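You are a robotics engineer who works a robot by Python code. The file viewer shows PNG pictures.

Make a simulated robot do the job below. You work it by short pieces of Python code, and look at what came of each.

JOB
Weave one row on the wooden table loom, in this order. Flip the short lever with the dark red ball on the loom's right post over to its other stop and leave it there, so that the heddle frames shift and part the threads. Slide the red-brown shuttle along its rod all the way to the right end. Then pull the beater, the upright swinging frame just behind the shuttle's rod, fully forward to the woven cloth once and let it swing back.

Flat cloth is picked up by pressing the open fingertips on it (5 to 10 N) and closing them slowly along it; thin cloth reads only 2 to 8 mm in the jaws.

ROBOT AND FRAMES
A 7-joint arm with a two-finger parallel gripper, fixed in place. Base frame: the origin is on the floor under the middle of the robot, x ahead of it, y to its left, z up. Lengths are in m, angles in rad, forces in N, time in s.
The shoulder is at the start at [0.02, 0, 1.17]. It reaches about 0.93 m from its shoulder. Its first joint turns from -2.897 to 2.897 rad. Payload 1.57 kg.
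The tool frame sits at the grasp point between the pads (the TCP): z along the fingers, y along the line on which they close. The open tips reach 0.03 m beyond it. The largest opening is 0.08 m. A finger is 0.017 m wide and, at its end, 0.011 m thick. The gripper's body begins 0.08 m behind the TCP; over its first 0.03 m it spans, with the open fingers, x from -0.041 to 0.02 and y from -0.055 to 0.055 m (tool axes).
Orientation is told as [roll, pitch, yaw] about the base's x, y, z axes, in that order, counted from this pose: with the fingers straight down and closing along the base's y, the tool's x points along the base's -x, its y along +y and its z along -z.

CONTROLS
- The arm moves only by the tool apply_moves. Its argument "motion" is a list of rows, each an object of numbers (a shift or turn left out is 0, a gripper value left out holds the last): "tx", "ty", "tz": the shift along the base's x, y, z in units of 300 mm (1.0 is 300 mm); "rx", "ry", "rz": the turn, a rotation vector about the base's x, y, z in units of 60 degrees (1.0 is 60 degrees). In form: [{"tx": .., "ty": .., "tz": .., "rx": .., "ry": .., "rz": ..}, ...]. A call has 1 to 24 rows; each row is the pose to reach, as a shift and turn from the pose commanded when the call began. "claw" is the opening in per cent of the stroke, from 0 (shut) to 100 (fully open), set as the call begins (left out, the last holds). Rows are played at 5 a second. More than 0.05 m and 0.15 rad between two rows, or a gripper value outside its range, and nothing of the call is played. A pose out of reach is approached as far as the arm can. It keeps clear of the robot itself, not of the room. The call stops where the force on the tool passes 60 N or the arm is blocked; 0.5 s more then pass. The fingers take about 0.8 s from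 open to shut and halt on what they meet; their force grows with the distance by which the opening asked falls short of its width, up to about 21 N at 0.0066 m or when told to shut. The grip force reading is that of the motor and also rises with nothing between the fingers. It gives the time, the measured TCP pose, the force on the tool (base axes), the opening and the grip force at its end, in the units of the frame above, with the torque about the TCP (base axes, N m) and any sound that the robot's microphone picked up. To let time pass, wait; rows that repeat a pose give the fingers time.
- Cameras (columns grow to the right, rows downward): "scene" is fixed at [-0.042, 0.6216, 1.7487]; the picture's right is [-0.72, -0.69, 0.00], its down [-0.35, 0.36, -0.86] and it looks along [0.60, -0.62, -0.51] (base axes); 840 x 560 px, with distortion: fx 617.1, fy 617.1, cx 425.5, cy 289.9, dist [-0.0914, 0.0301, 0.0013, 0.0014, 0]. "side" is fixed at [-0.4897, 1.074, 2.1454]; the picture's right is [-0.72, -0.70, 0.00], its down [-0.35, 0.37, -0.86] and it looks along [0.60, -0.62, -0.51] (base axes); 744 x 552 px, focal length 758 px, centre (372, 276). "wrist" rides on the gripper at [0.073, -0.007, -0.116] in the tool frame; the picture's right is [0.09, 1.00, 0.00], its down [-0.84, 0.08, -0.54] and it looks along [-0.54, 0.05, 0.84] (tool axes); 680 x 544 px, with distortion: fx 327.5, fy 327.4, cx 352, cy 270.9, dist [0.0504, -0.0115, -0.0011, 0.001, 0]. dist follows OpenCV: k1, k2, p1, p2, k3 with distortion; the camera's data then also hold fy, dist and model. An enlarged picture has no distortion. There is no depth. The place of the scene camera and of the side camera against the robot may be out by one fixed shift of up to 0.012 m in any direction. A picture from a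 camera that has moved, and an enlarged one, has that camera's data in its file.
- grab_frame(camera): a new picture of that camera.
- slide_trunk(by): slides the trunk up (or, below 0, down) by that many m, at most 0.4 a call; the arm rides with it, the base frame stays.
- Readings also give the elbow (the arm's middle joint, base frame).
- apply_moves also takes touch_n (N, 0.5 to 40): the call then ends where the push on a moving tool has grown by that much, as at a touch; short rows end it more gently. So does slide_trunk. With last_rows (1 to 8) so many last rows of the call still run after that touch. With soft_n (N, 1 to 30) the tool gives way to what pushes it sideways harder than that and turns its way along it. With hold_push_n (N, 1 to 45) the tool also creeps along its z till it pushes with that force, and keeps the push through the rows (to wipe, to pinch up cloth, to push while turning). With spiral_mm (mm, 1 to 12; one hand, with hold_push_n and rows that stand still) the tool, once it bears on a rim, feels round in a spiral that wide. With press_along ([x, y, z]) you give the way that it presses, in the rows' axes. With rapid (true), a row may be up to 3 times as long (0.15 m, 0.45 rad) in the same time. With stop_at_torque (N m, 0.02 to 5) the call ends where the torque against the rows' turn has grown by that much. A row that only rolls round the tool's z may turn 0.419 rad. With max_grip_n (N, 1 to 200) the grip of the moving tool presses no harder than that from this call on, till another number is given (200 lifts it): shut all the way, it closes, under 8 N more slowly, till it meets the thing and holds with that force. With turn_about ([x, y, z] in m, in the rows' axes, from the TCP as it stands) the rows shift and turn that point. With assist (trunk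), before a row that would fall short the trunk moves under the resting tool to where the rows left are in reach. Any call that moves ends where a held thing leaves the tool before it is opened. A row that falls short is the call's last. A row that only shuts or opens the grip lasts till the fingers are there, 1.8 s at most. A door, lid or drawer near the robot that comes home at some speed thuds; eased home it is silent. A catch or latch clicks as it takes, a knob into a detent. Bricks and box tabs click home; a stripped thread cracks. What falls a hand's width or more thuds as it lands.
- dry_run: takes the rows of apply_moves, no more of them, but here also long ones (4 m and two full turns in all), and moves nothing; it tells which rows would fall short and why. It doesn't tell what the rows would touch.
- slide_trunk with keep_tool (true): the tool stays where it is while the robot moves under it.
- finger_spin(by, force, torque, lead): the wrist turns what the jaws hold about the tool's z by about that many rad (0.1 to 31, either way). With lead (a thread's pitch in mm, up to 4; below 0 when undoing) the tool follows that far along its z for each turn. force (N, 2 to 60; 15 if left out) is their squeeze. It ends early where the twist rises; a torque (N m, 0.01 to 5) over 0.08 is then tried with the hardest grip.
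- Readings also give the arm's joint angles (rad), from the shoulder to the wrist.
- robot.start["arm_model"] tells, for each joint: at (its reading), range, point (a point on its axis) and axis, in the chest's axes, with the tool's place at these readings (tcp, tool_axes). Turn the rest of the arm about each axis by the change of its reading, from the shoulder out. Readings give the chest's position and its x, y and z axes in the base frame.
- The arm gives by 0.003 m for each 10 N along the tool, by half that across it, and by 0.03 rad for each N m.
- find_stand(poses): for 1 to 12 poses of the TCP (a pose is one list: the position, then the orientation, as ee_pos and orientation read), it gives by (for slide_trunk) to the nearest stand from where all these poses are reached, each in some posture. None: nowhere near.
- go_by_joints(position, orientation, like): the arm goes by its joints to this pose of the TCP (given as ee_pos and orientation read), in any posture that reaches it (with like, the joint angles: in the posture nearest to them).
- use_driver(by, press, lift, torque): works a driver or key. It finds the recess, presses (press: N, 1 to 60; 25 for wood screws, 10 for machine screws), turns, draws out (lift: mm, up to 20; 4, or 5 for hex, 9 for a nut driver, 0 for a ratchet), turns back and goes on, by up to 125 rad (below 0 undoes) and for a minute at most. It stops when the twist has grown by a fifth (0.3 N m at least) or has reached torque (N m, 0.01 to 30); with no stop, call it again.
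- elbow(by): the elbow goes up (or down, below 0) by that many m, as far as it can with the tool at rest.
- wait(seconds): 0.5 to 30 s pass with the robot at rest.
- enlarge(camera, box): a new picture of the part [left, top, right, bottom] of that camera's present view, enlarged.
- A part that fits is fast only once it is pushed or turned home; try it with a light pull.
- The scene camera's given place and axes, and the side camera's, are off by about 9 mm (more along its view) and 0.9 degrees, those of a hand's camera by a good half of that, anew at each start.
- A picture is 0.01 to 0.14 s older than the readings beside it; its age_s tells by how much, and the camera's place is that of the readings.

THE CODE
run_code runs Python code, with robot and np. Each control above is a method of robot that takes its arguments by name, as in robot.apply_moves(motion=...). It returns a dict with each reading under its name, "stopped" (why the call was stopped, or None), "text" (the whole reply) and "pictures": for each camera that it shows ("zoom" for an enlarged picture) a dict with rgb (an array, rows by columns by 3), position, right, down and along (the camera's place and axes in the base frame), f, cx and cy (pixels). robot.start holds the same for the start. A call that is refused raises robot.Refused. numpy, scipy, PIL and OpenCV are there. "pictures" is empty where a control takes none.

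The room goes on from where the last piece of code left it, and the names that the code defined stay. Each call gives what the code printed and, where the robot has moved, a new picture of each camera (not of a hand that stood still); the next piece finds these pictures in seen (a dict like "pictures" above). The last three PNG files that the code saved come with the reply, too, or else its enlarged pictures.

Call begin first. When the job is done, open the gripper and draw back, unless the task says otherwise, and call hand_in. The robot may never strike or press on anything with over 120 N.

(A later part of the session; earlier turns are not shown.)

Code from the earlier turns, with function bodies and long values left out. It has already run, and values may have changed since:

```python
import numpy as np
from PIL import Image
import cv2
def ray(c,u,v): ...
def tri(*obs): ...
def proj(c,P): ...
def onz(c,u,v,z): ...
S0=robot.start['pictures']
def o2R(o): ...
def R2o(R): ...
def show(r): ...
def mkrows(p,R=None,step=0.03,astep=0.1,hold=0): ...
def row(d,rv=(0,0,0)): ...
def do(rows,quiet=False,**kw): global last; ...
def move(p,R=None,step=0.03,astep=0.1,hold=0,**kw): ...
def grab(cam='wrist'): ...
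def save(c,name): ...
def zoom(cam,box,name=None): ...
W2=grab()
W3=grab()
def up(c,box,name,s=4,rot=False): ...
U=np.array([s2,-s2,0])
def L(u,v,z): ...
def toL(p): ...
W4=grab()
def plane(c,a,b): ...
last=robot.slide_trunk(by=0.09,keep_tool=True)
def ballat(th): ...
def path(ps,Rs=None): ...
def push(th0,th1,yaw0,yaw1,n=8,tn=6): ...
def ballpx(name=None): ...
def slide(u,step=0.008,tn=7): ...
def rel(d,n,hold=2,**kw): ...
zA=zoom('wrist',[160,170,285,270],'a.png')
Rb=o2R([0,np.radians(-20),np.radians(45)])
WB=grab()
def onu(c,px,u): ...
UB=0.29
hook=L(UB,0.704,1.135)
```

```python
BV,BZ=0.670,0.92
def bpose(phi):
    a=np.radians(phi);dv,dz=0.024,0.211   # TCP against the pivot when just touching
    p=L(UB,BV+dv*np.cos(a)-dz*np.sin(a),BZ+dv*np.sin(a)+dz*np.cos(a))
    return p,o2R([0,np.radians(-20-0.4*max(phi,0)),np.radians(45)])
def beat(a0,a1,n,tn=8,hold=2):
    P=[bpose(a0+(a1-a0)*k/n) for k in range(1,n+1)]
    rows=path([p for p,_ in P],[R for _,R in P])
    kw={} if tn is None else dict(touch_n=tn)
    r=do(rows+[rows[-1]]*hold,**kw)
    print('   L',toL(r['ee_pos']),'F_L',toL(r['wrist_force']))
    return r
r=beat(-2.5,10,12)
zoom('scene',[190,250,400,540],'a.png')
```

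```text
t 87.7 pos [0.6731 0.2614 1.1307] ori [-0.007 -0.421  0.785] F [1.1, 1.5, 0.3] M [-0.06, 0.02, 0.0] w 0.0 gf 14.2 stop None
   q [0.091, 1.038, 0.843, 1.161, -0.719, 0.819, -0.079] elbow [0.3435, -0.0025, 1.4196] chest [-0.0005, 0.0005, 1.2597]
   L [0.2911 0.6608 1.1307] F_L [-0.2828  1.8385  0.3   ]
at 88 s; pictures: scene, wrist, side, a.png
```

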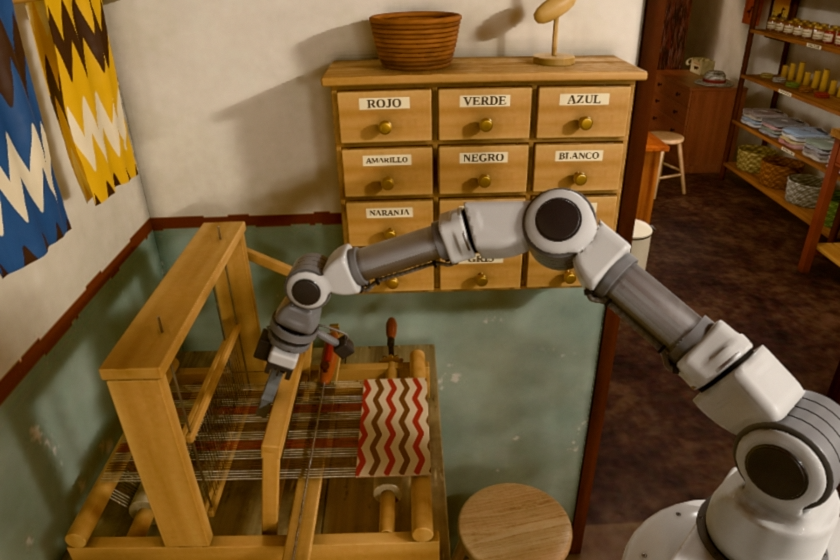

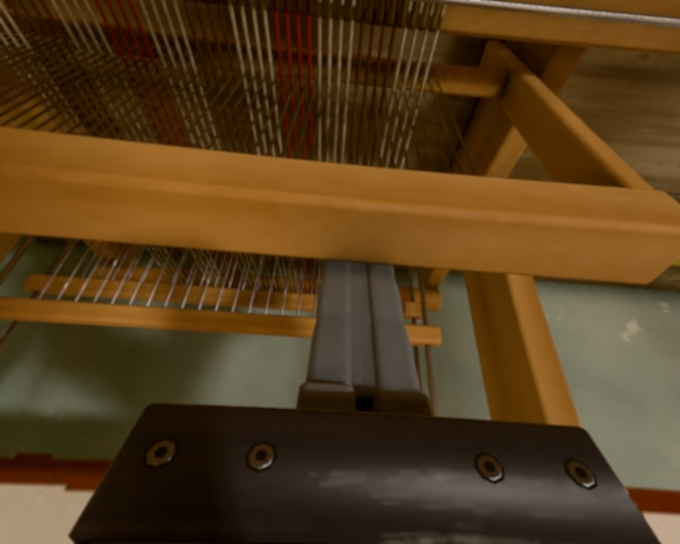

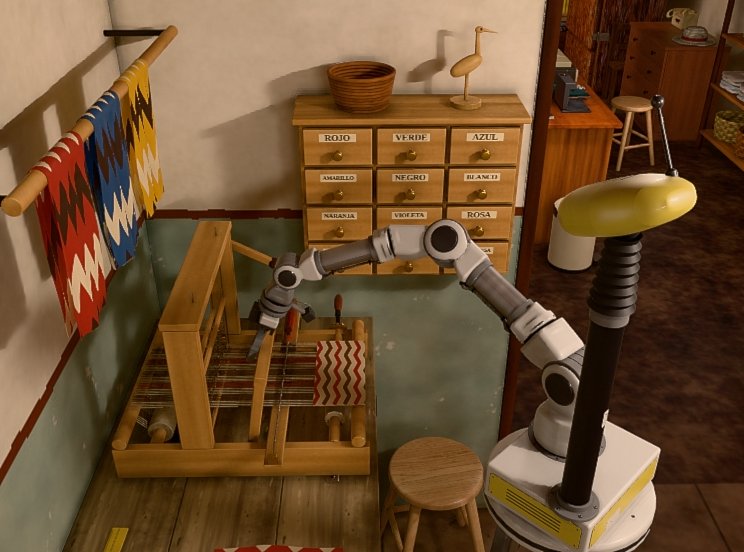

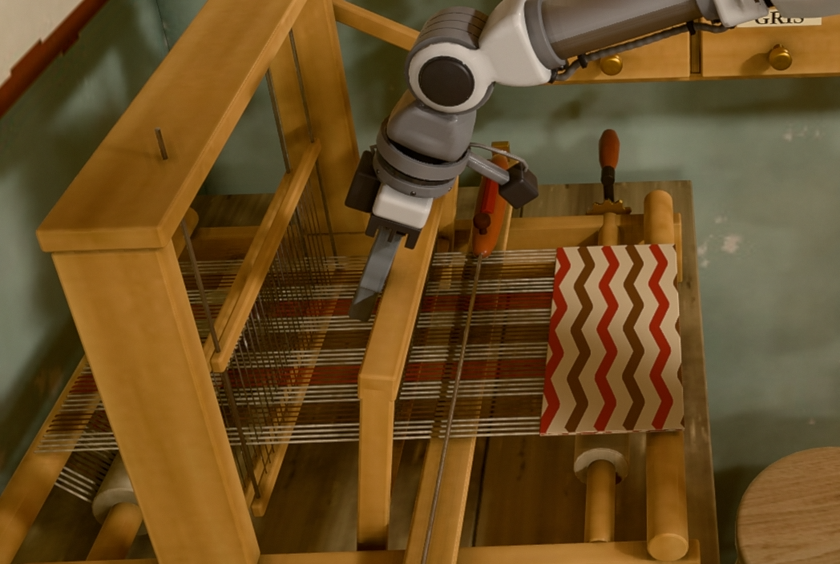

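```python
r=beat(10,21,12,tn=7)
zoom('scene',[190,250,400,540],'a.png')
if not r['stopped']:
    r=beat(21,31,12,tn=7)
    zoom('scene',[190,250,400,540],'b.png')
```

```text
t 90.8 pos [0.6397 0.2304 1.1262] ori [ 0.004 -0.495  0.785] F [0.9, 0.2, -0.2] M [-0.02, -0.01, -0.03] w 0.0 gf 14.6 stop None
   q [0.234, 0.934, 0.855, 1.449, -0.721, 0.609, -0.044] elbow [0.3216, -0.0454, 1.4571] chest [-0.0005, 0.0004, 1.2597]
   L [0.2894 0.6153 1.1262] F_L [ 0.495   0.7778 -0.2   ]
t 93.8 pos [0.6163 0.2064 1.1148] ori [ 0.002 -0.565  0.787] F [1.2, 1.2, 0.1] M [-0.01, -0.04, -0.03] w 0.0 gf 15.2 stop None
   q [0.328, 0.874, 0.841, 1.641, -0.744, 0.419, -0.019] elbow [0.3059, -0.0697, 1.4727] chest [-0.0005, 0.0004, 1.2597]
   L [0.2898 0.5817 1.1148] F_L [-0.      1.6971  0.1   ]
at 94 s; pictures: scene, wrist, side, a.png, b.png
```

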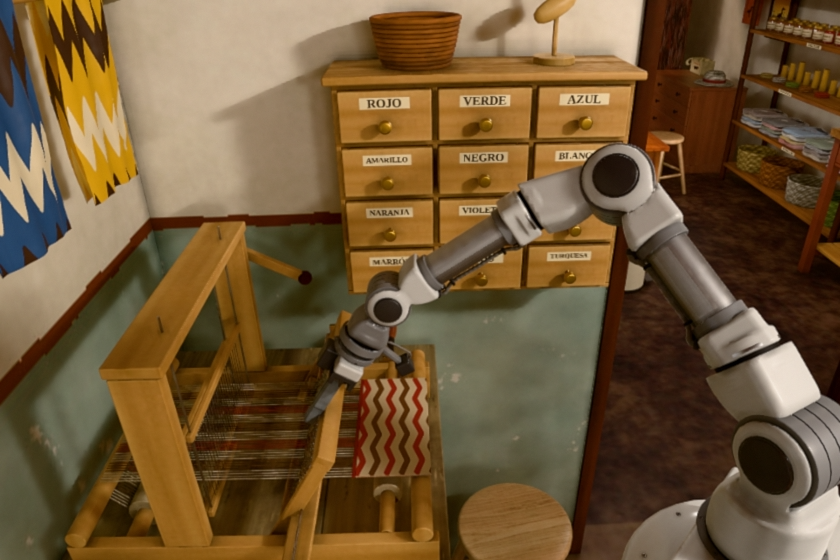

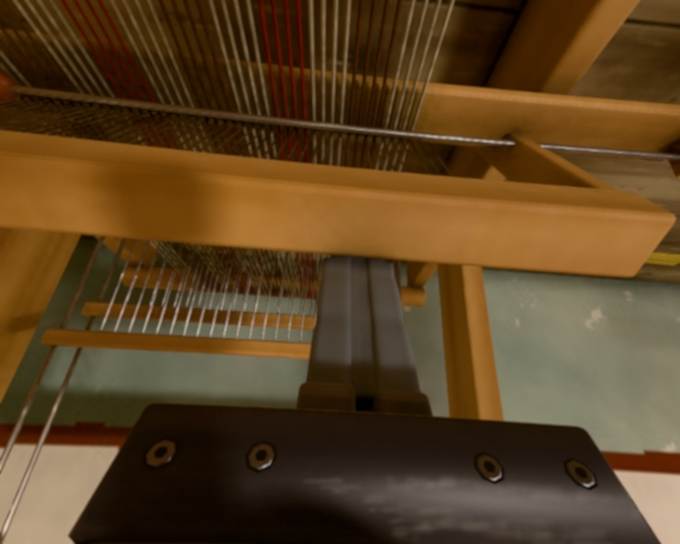

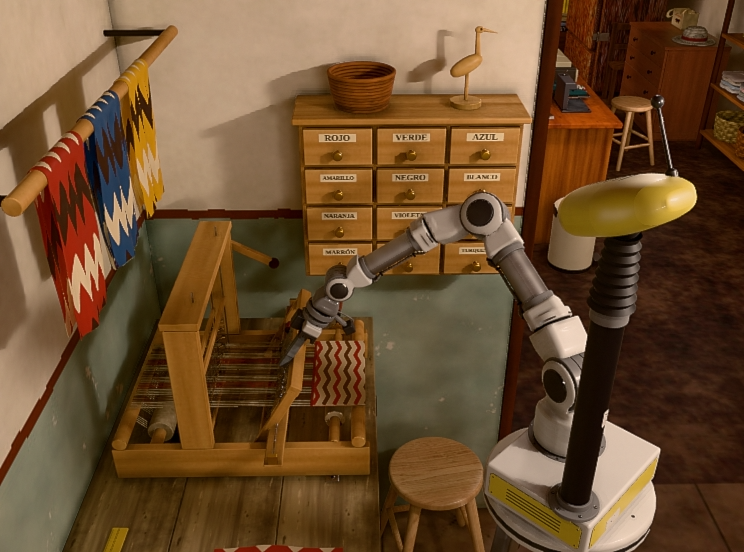

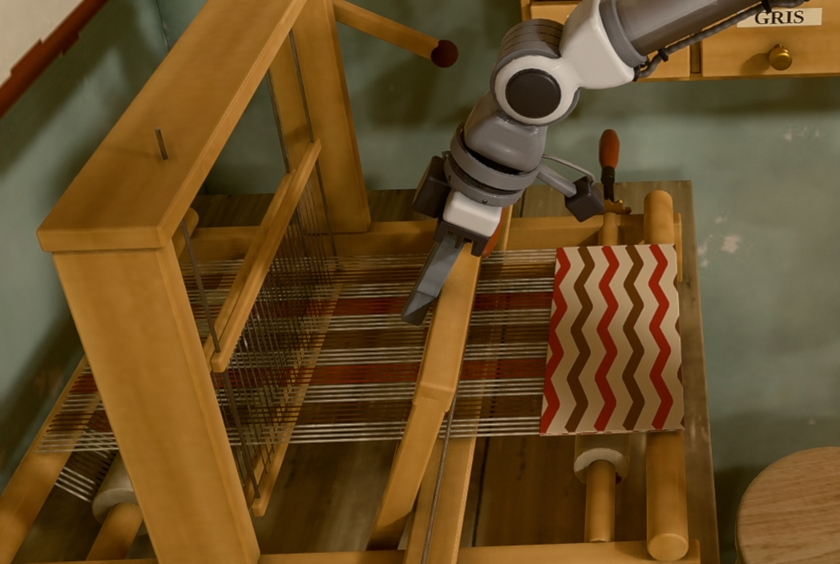

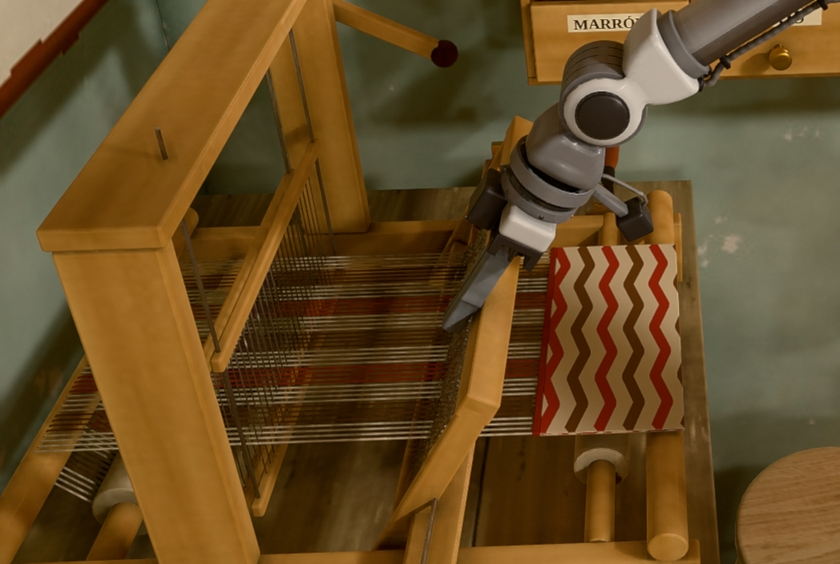

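```python
r=beat(31,41,16,tn=6)
zoom('scene',[190,250,400,540],'a.png')
```

```text
t 97.5 pos [0.5939 0.1836 1.0949] ori [-0.001 -0.636  0.784] F [1.2, 0.6, 1.7] M [0.07, -0.05, -0.03] w 0.0 gf 14.4 stop None
   q [0.387, 0.833, 0.785, 1.806, -0.78, 0.206, 0.003] elbow [0.2914, -0.0827, 1.4838] chest [-0.0006, 0.0003, 1.2597]
   >> heard: thud
   L [0.2901 0.5498 1.0949] F_L [0.4243 1.2728 1.7   ]
at 98 s; pictures: scene, wrist, side, a.png
```

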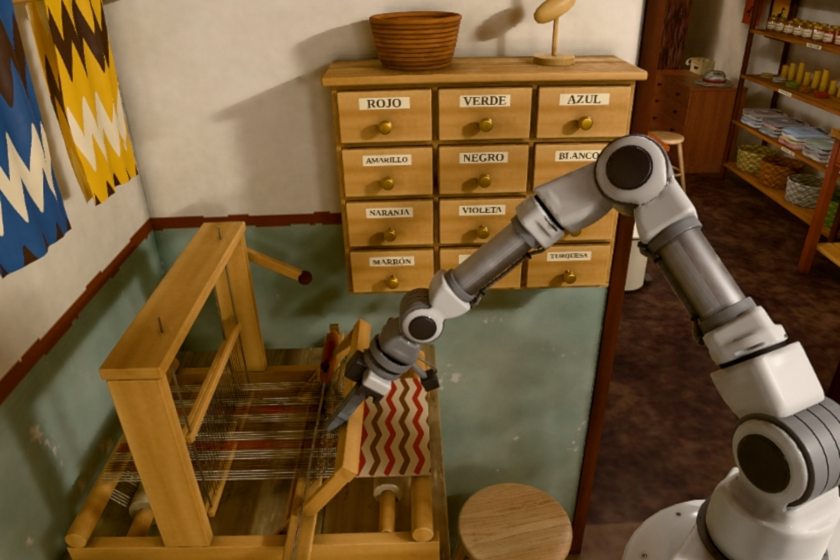

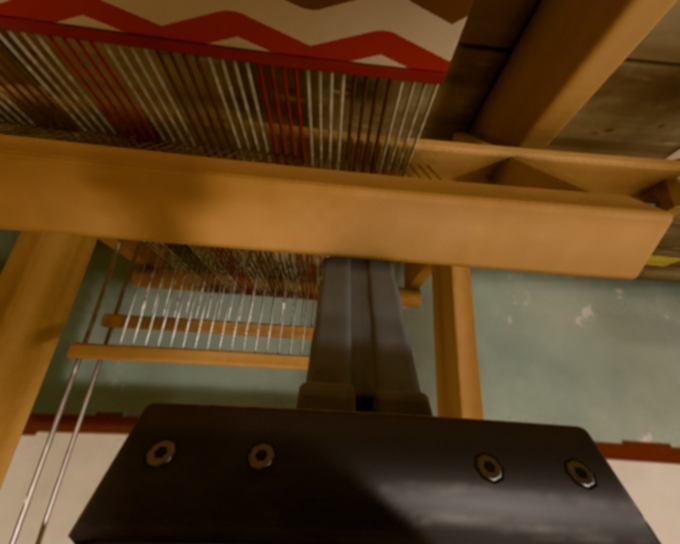

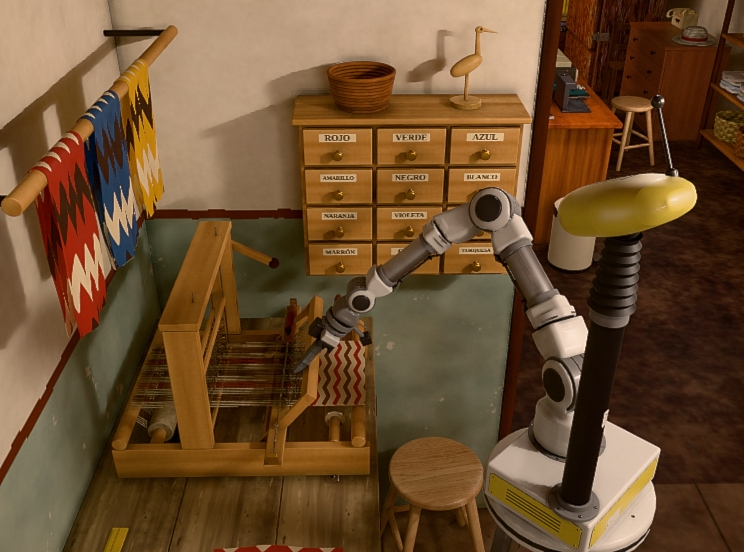

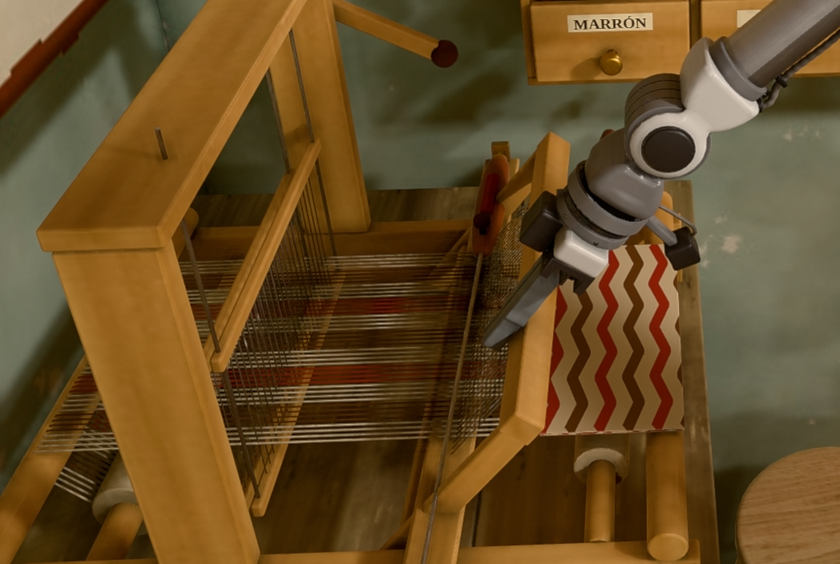

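```python
print(last['text'])
r=beat(41,47,14,tn=5)
zoom('scene',[190,250,400,540],'a.png')
```

```text
clock: 97.5
ee_pos: [0.5939, 0.1836, 1.0949]
orientation: [-0.001, -0.636, 0.784]
wrist_force: [1.2, 0.6, 1.7]
mean force: [0.94, 1.19, 0.67]
moment: [0.07, -0.05, -0.03]
grip_width: 0.0
finger_force: 14.4
joint angles: [0.387, 0.833, 0.785, 1.806, -0.78, 0.206, 0.003]
elbow: [0.2914, -0.0827, 1.4838]
joints allow a turn about the tool's z of: [4.712, -3.316]
trunk travel left (down, up): [-0.44, 0.04]
chest position: [-0.0006, 0.0003, 1.2597]
chest axes: [[1.0, 0.0, 0.0], [0.0, 1.0, 0.0], [0.0, 0.0, 1.0]]
heard: thud
t 99.1 pos [0.5921 0.1808 1.0945] ori [-0.002 -0.652  0.788] F [0.1, 1.4, 0.3] M [0.0, 0.03, -0.03] w 0.0 gf 14.7 stop stopped in row 5: the force on the tool changed by as much as was asked; the commanded pose now lies on the row's line, as far along as the tool got
   q [0.396, 0.831, 0.78, 1.822, -0.785, 0.176, 0.0] elbow [0.2889, -0.0857, 1.4835] chest [-0.0006, 0.0004, 1.2597]
   L [0.2908 0.5465 1.0945] F_L [-0.9192  1.0607  0.3   ]
at 99 s; pictures: scene, wrist, side, a.png
```

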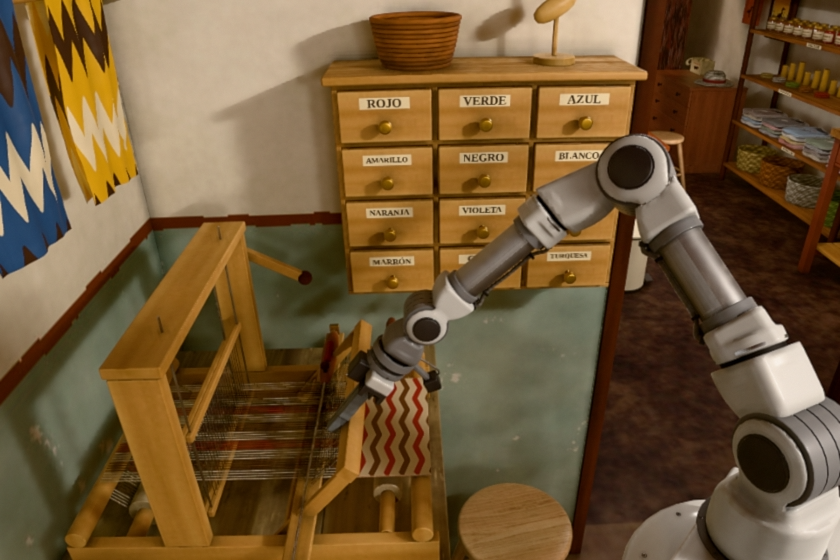

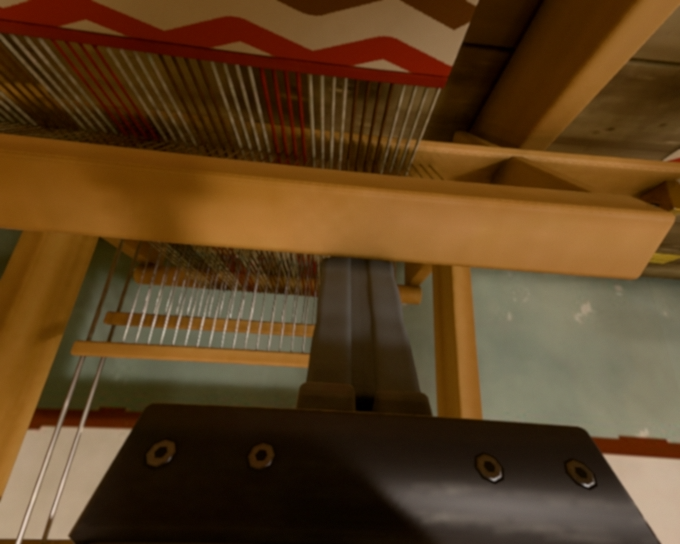

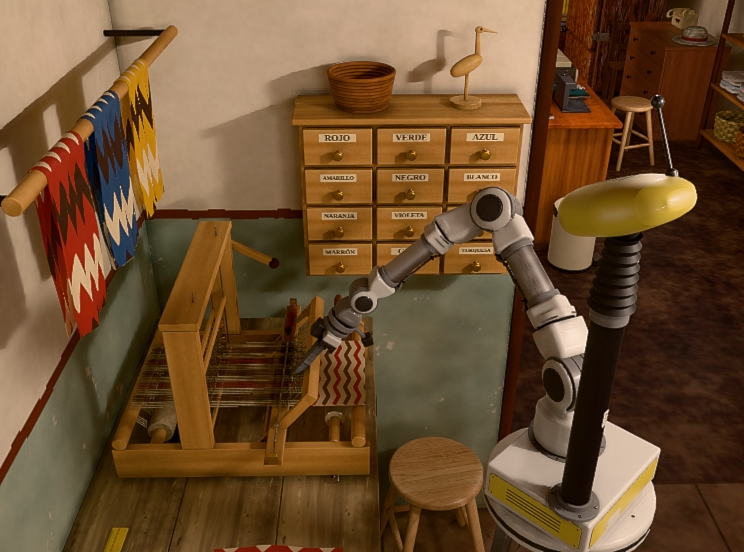

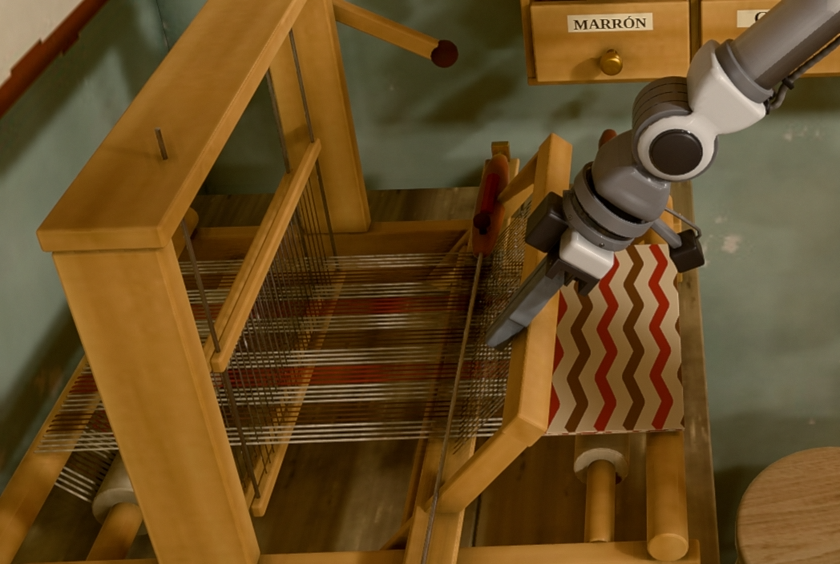

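```python
r=beat(42,8,12,tn=None,hold=0)
r=beat(8,-3,10,tn=None,hold=3)
zoom('scene',[190,250,400,540],'a.png')
```

```text
t 101.9 pos [0.6748 0.2671 1.1323] ori [ 0.002 -0.398  0.782] F [1.3, 0.9, 0.4] M [-0.04, 0.0, 0.01] w 0.0 gf 14.6 stop None
   q [0.052, 1.047, 0.815, 1.105, -0.681, 0.862, -0.105] elbow [0.344, 0.0092, 1.4183] chest [-0.0005, 0.0004, 1.2597]
   L [0.2883 0.666  1.1323] F_L [0.2828 1.5556 0.4   ]
t 104.5 pos [0.7033 0.2923 1.1289] ori [ 0.003 -0.353  0.782] F [-0.6, 0.1, -0.3] M [-0.02, 0.03, -0.01] w 0.0 gf 14.4 stop None
   q [-0.099, 1.189, 0.798, 0.752, -0.672, 1.052, -0.187] elbow [0.3591, 0.0586, 1.3723] chest [-0.0006, 0.0003, 1.2597]
   L [0.2906 0.704  1.1289] F_L [-0.495  -0.3536 -0.3   ]
at 105 s; pictures: scene, wrist, side, a.png
```

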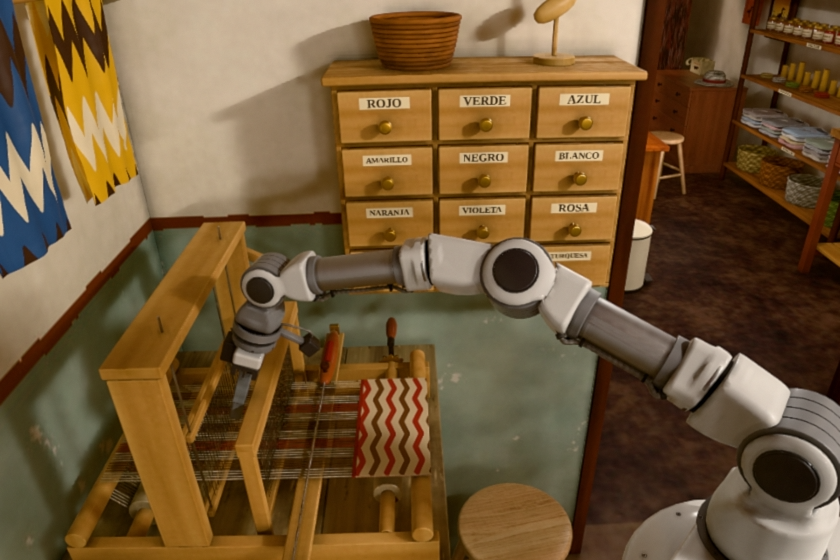

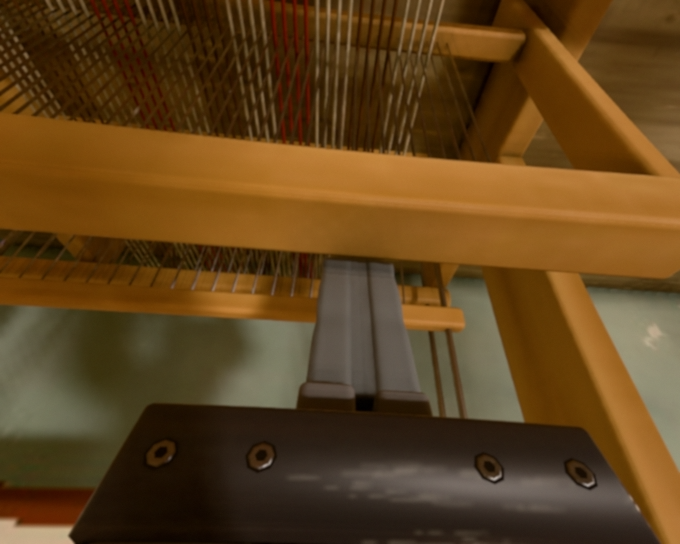

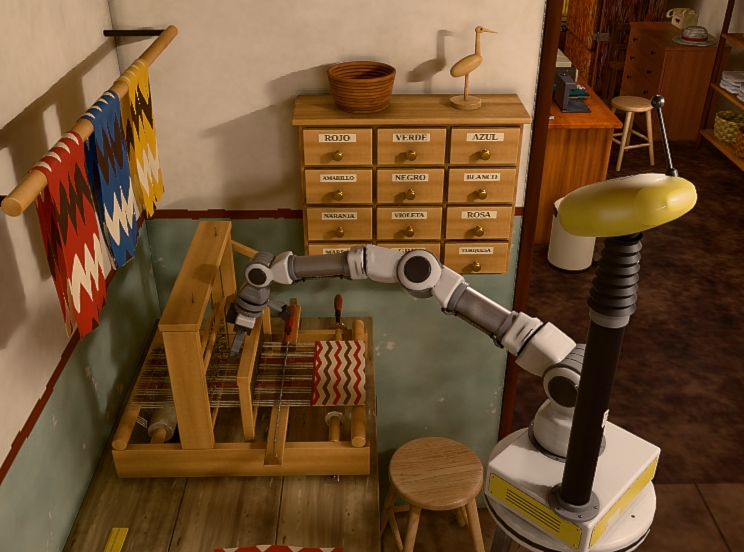

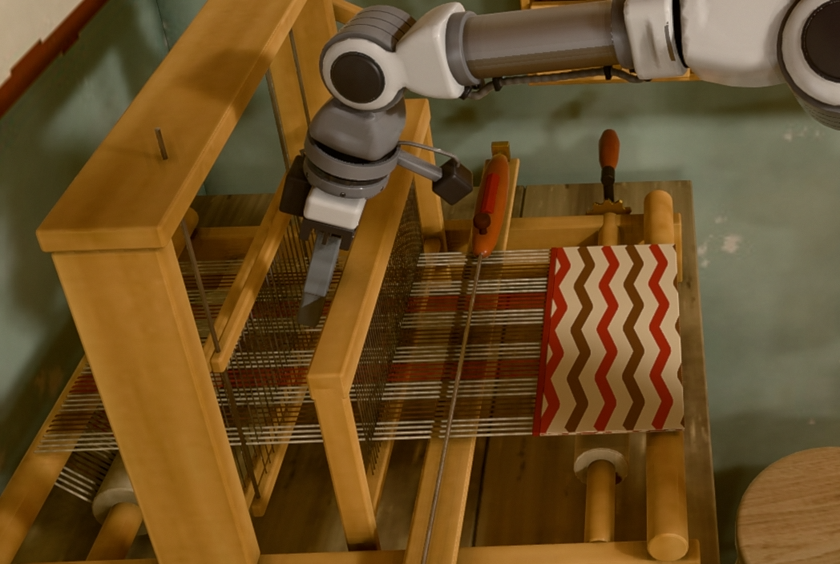

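```python
r=move(L(UB,0.685,1.205),Rb,step=0.012,hold=1)
r=move(L(0.32,0.55,1.27),Rb,hold=1)
r=move(L(0.36,0.42,1.32),o2R([0,np.radians(-10),np.radians(45)]),hold=3,claw=100)
last=robot.wait(seconds=2);show(last)
print(ballpx())
zoom('scene',[60,200,460,560],'a.png')
zoom('scene',[270,290,380,400],'b.png')
now=grab('scene')
d=cv2.absdiff(cv2.GaussianBlur(now['rgb'],(3,3),0),cv2.GaussianBlur(S0['scene']['rgb'],(3,3),0))
Image.fromarray(np.clip(d.astype(int)*3,0,255).astype(np.uint8)).save('c.png')
```

```text
t 106.4 pos [0.6892 0.2788 1.2059] ori [ 0.001 -0.347  0.794] F [-0.1, -0.4, 0.3] M [-0.02, -0.01, 0.03] w 0.0 gf 14.5 stop None
   q [-0.072, 1.063, 0.815, 0.773, -0.621, 1.159, -0.202] elbow [0.3454, 0.0464, 1.4165] chest [-0.0007, 0.0002, 1.2597]
t 108.2 pos [0.6158 0.1629 1.2691] ori [-0.002 -0.351  0.783] F [0.0, -0.7, 0.0] M [0.01, 0.01, 0.03] w 0.0 gf 14.9 stop None
   q [0.368, 0.735, 0.981, 1.326, -0.529, 1.042, -0.215] elbow [0.2695, -0.0656, 1.5151] chest [-0.0007, 0.0003, 1.2598]
t 109.9 pos [0.5501 0.044  1.3199] ori [-0.005 -0.171  0.783] F [0.5, 0.6, -0.1] M [-0.02, -0.03, 0.02] w 0.0801 gf 0.0 stop None
   q [0.654, 0.559, 1.063, 1.421, -0.422, 1.278, -0.393] elbow [0.201, -0.1013, 1.5561] chest [-0.0006, 0.0003, 1.2595]
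t 111.9 pos [0.5502 0.044  1.3199] ori [-0.005 -0.171  0.783] F [0.1, 0.1, 0.3] M [-0.04, -0.02, -0.01] w 0.0801 gf 0.1 stop None
   q [0.654, 0.56, 1.063, 1.421, -0.422, 1.279, -0.391] elbow [0.201, -0.1013, 1.5561] chest [-0.0006, 0.0003, 1.2595]
[(array([508.5914, 327.1067]), np.int32(4574), array([0.6222, 0.631 , 1.1405]))]
at 112 s; pictures: scene, wrist, side, a.png, b.png, c.png
```

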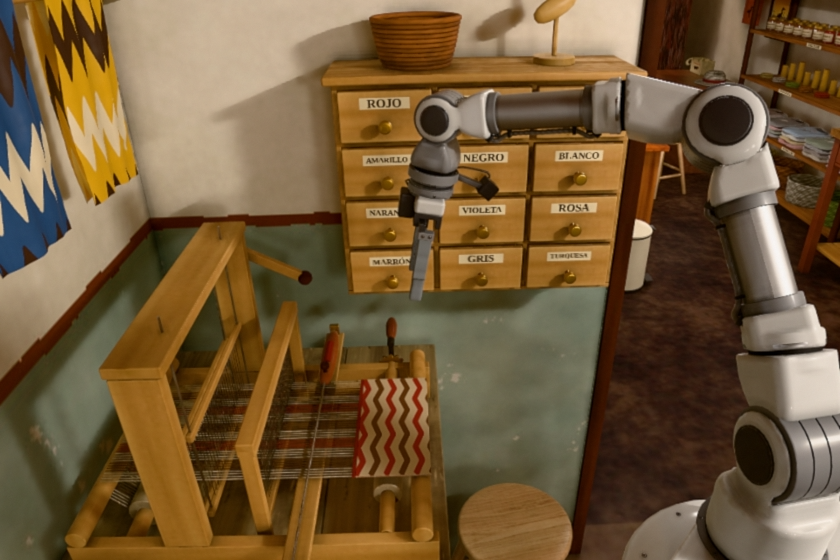

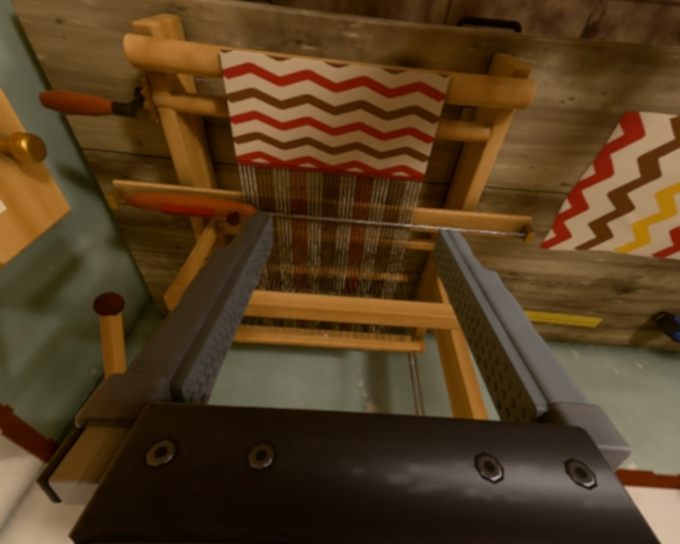

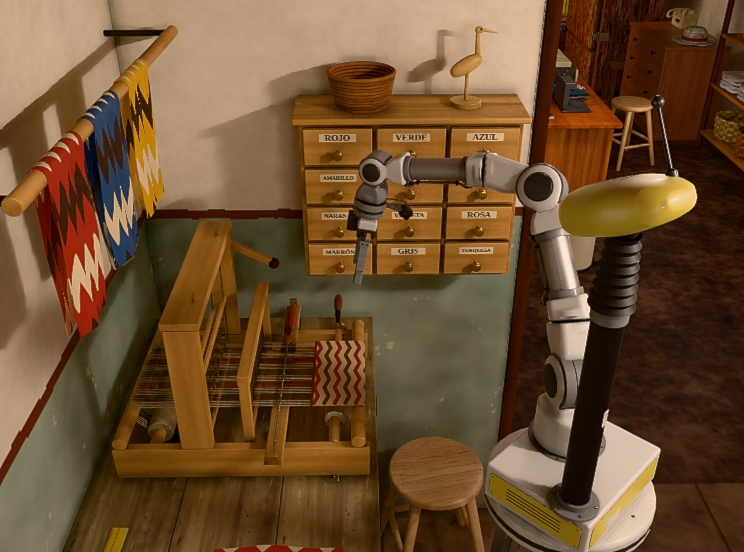

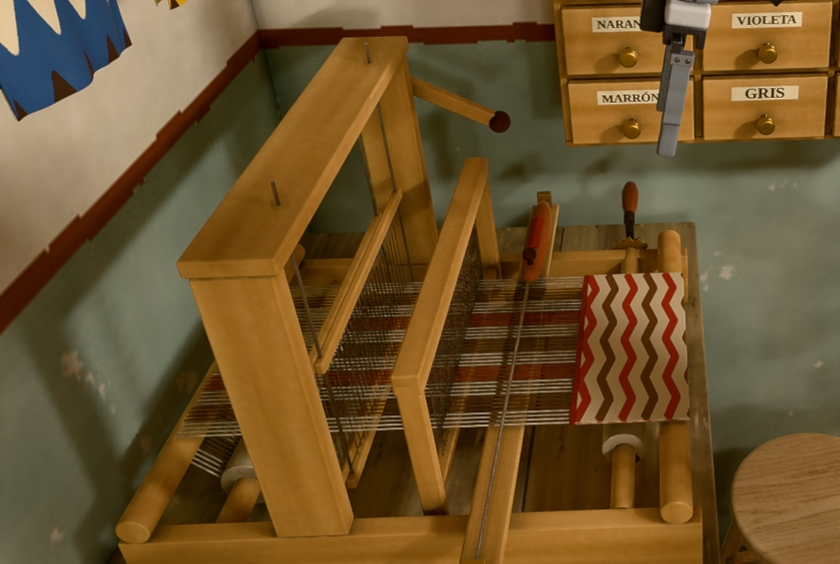

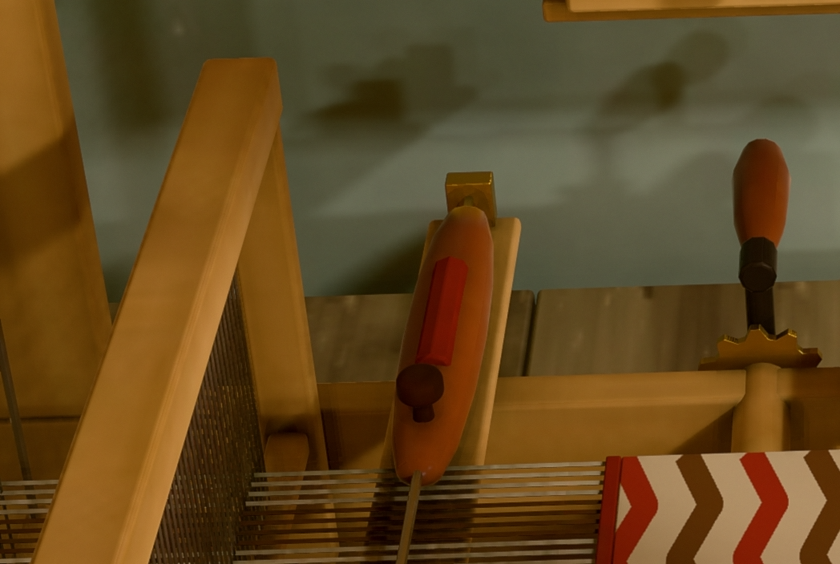

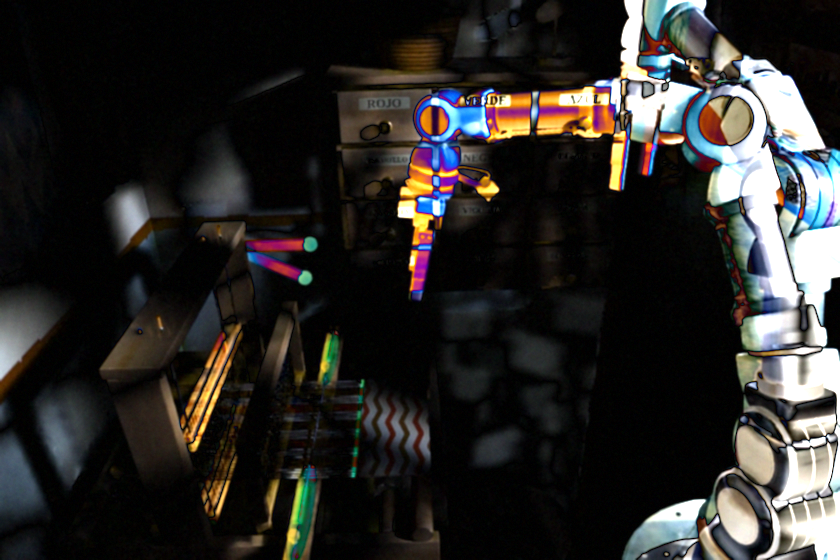

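Request:
hand_in()

```text
Handed in.
```

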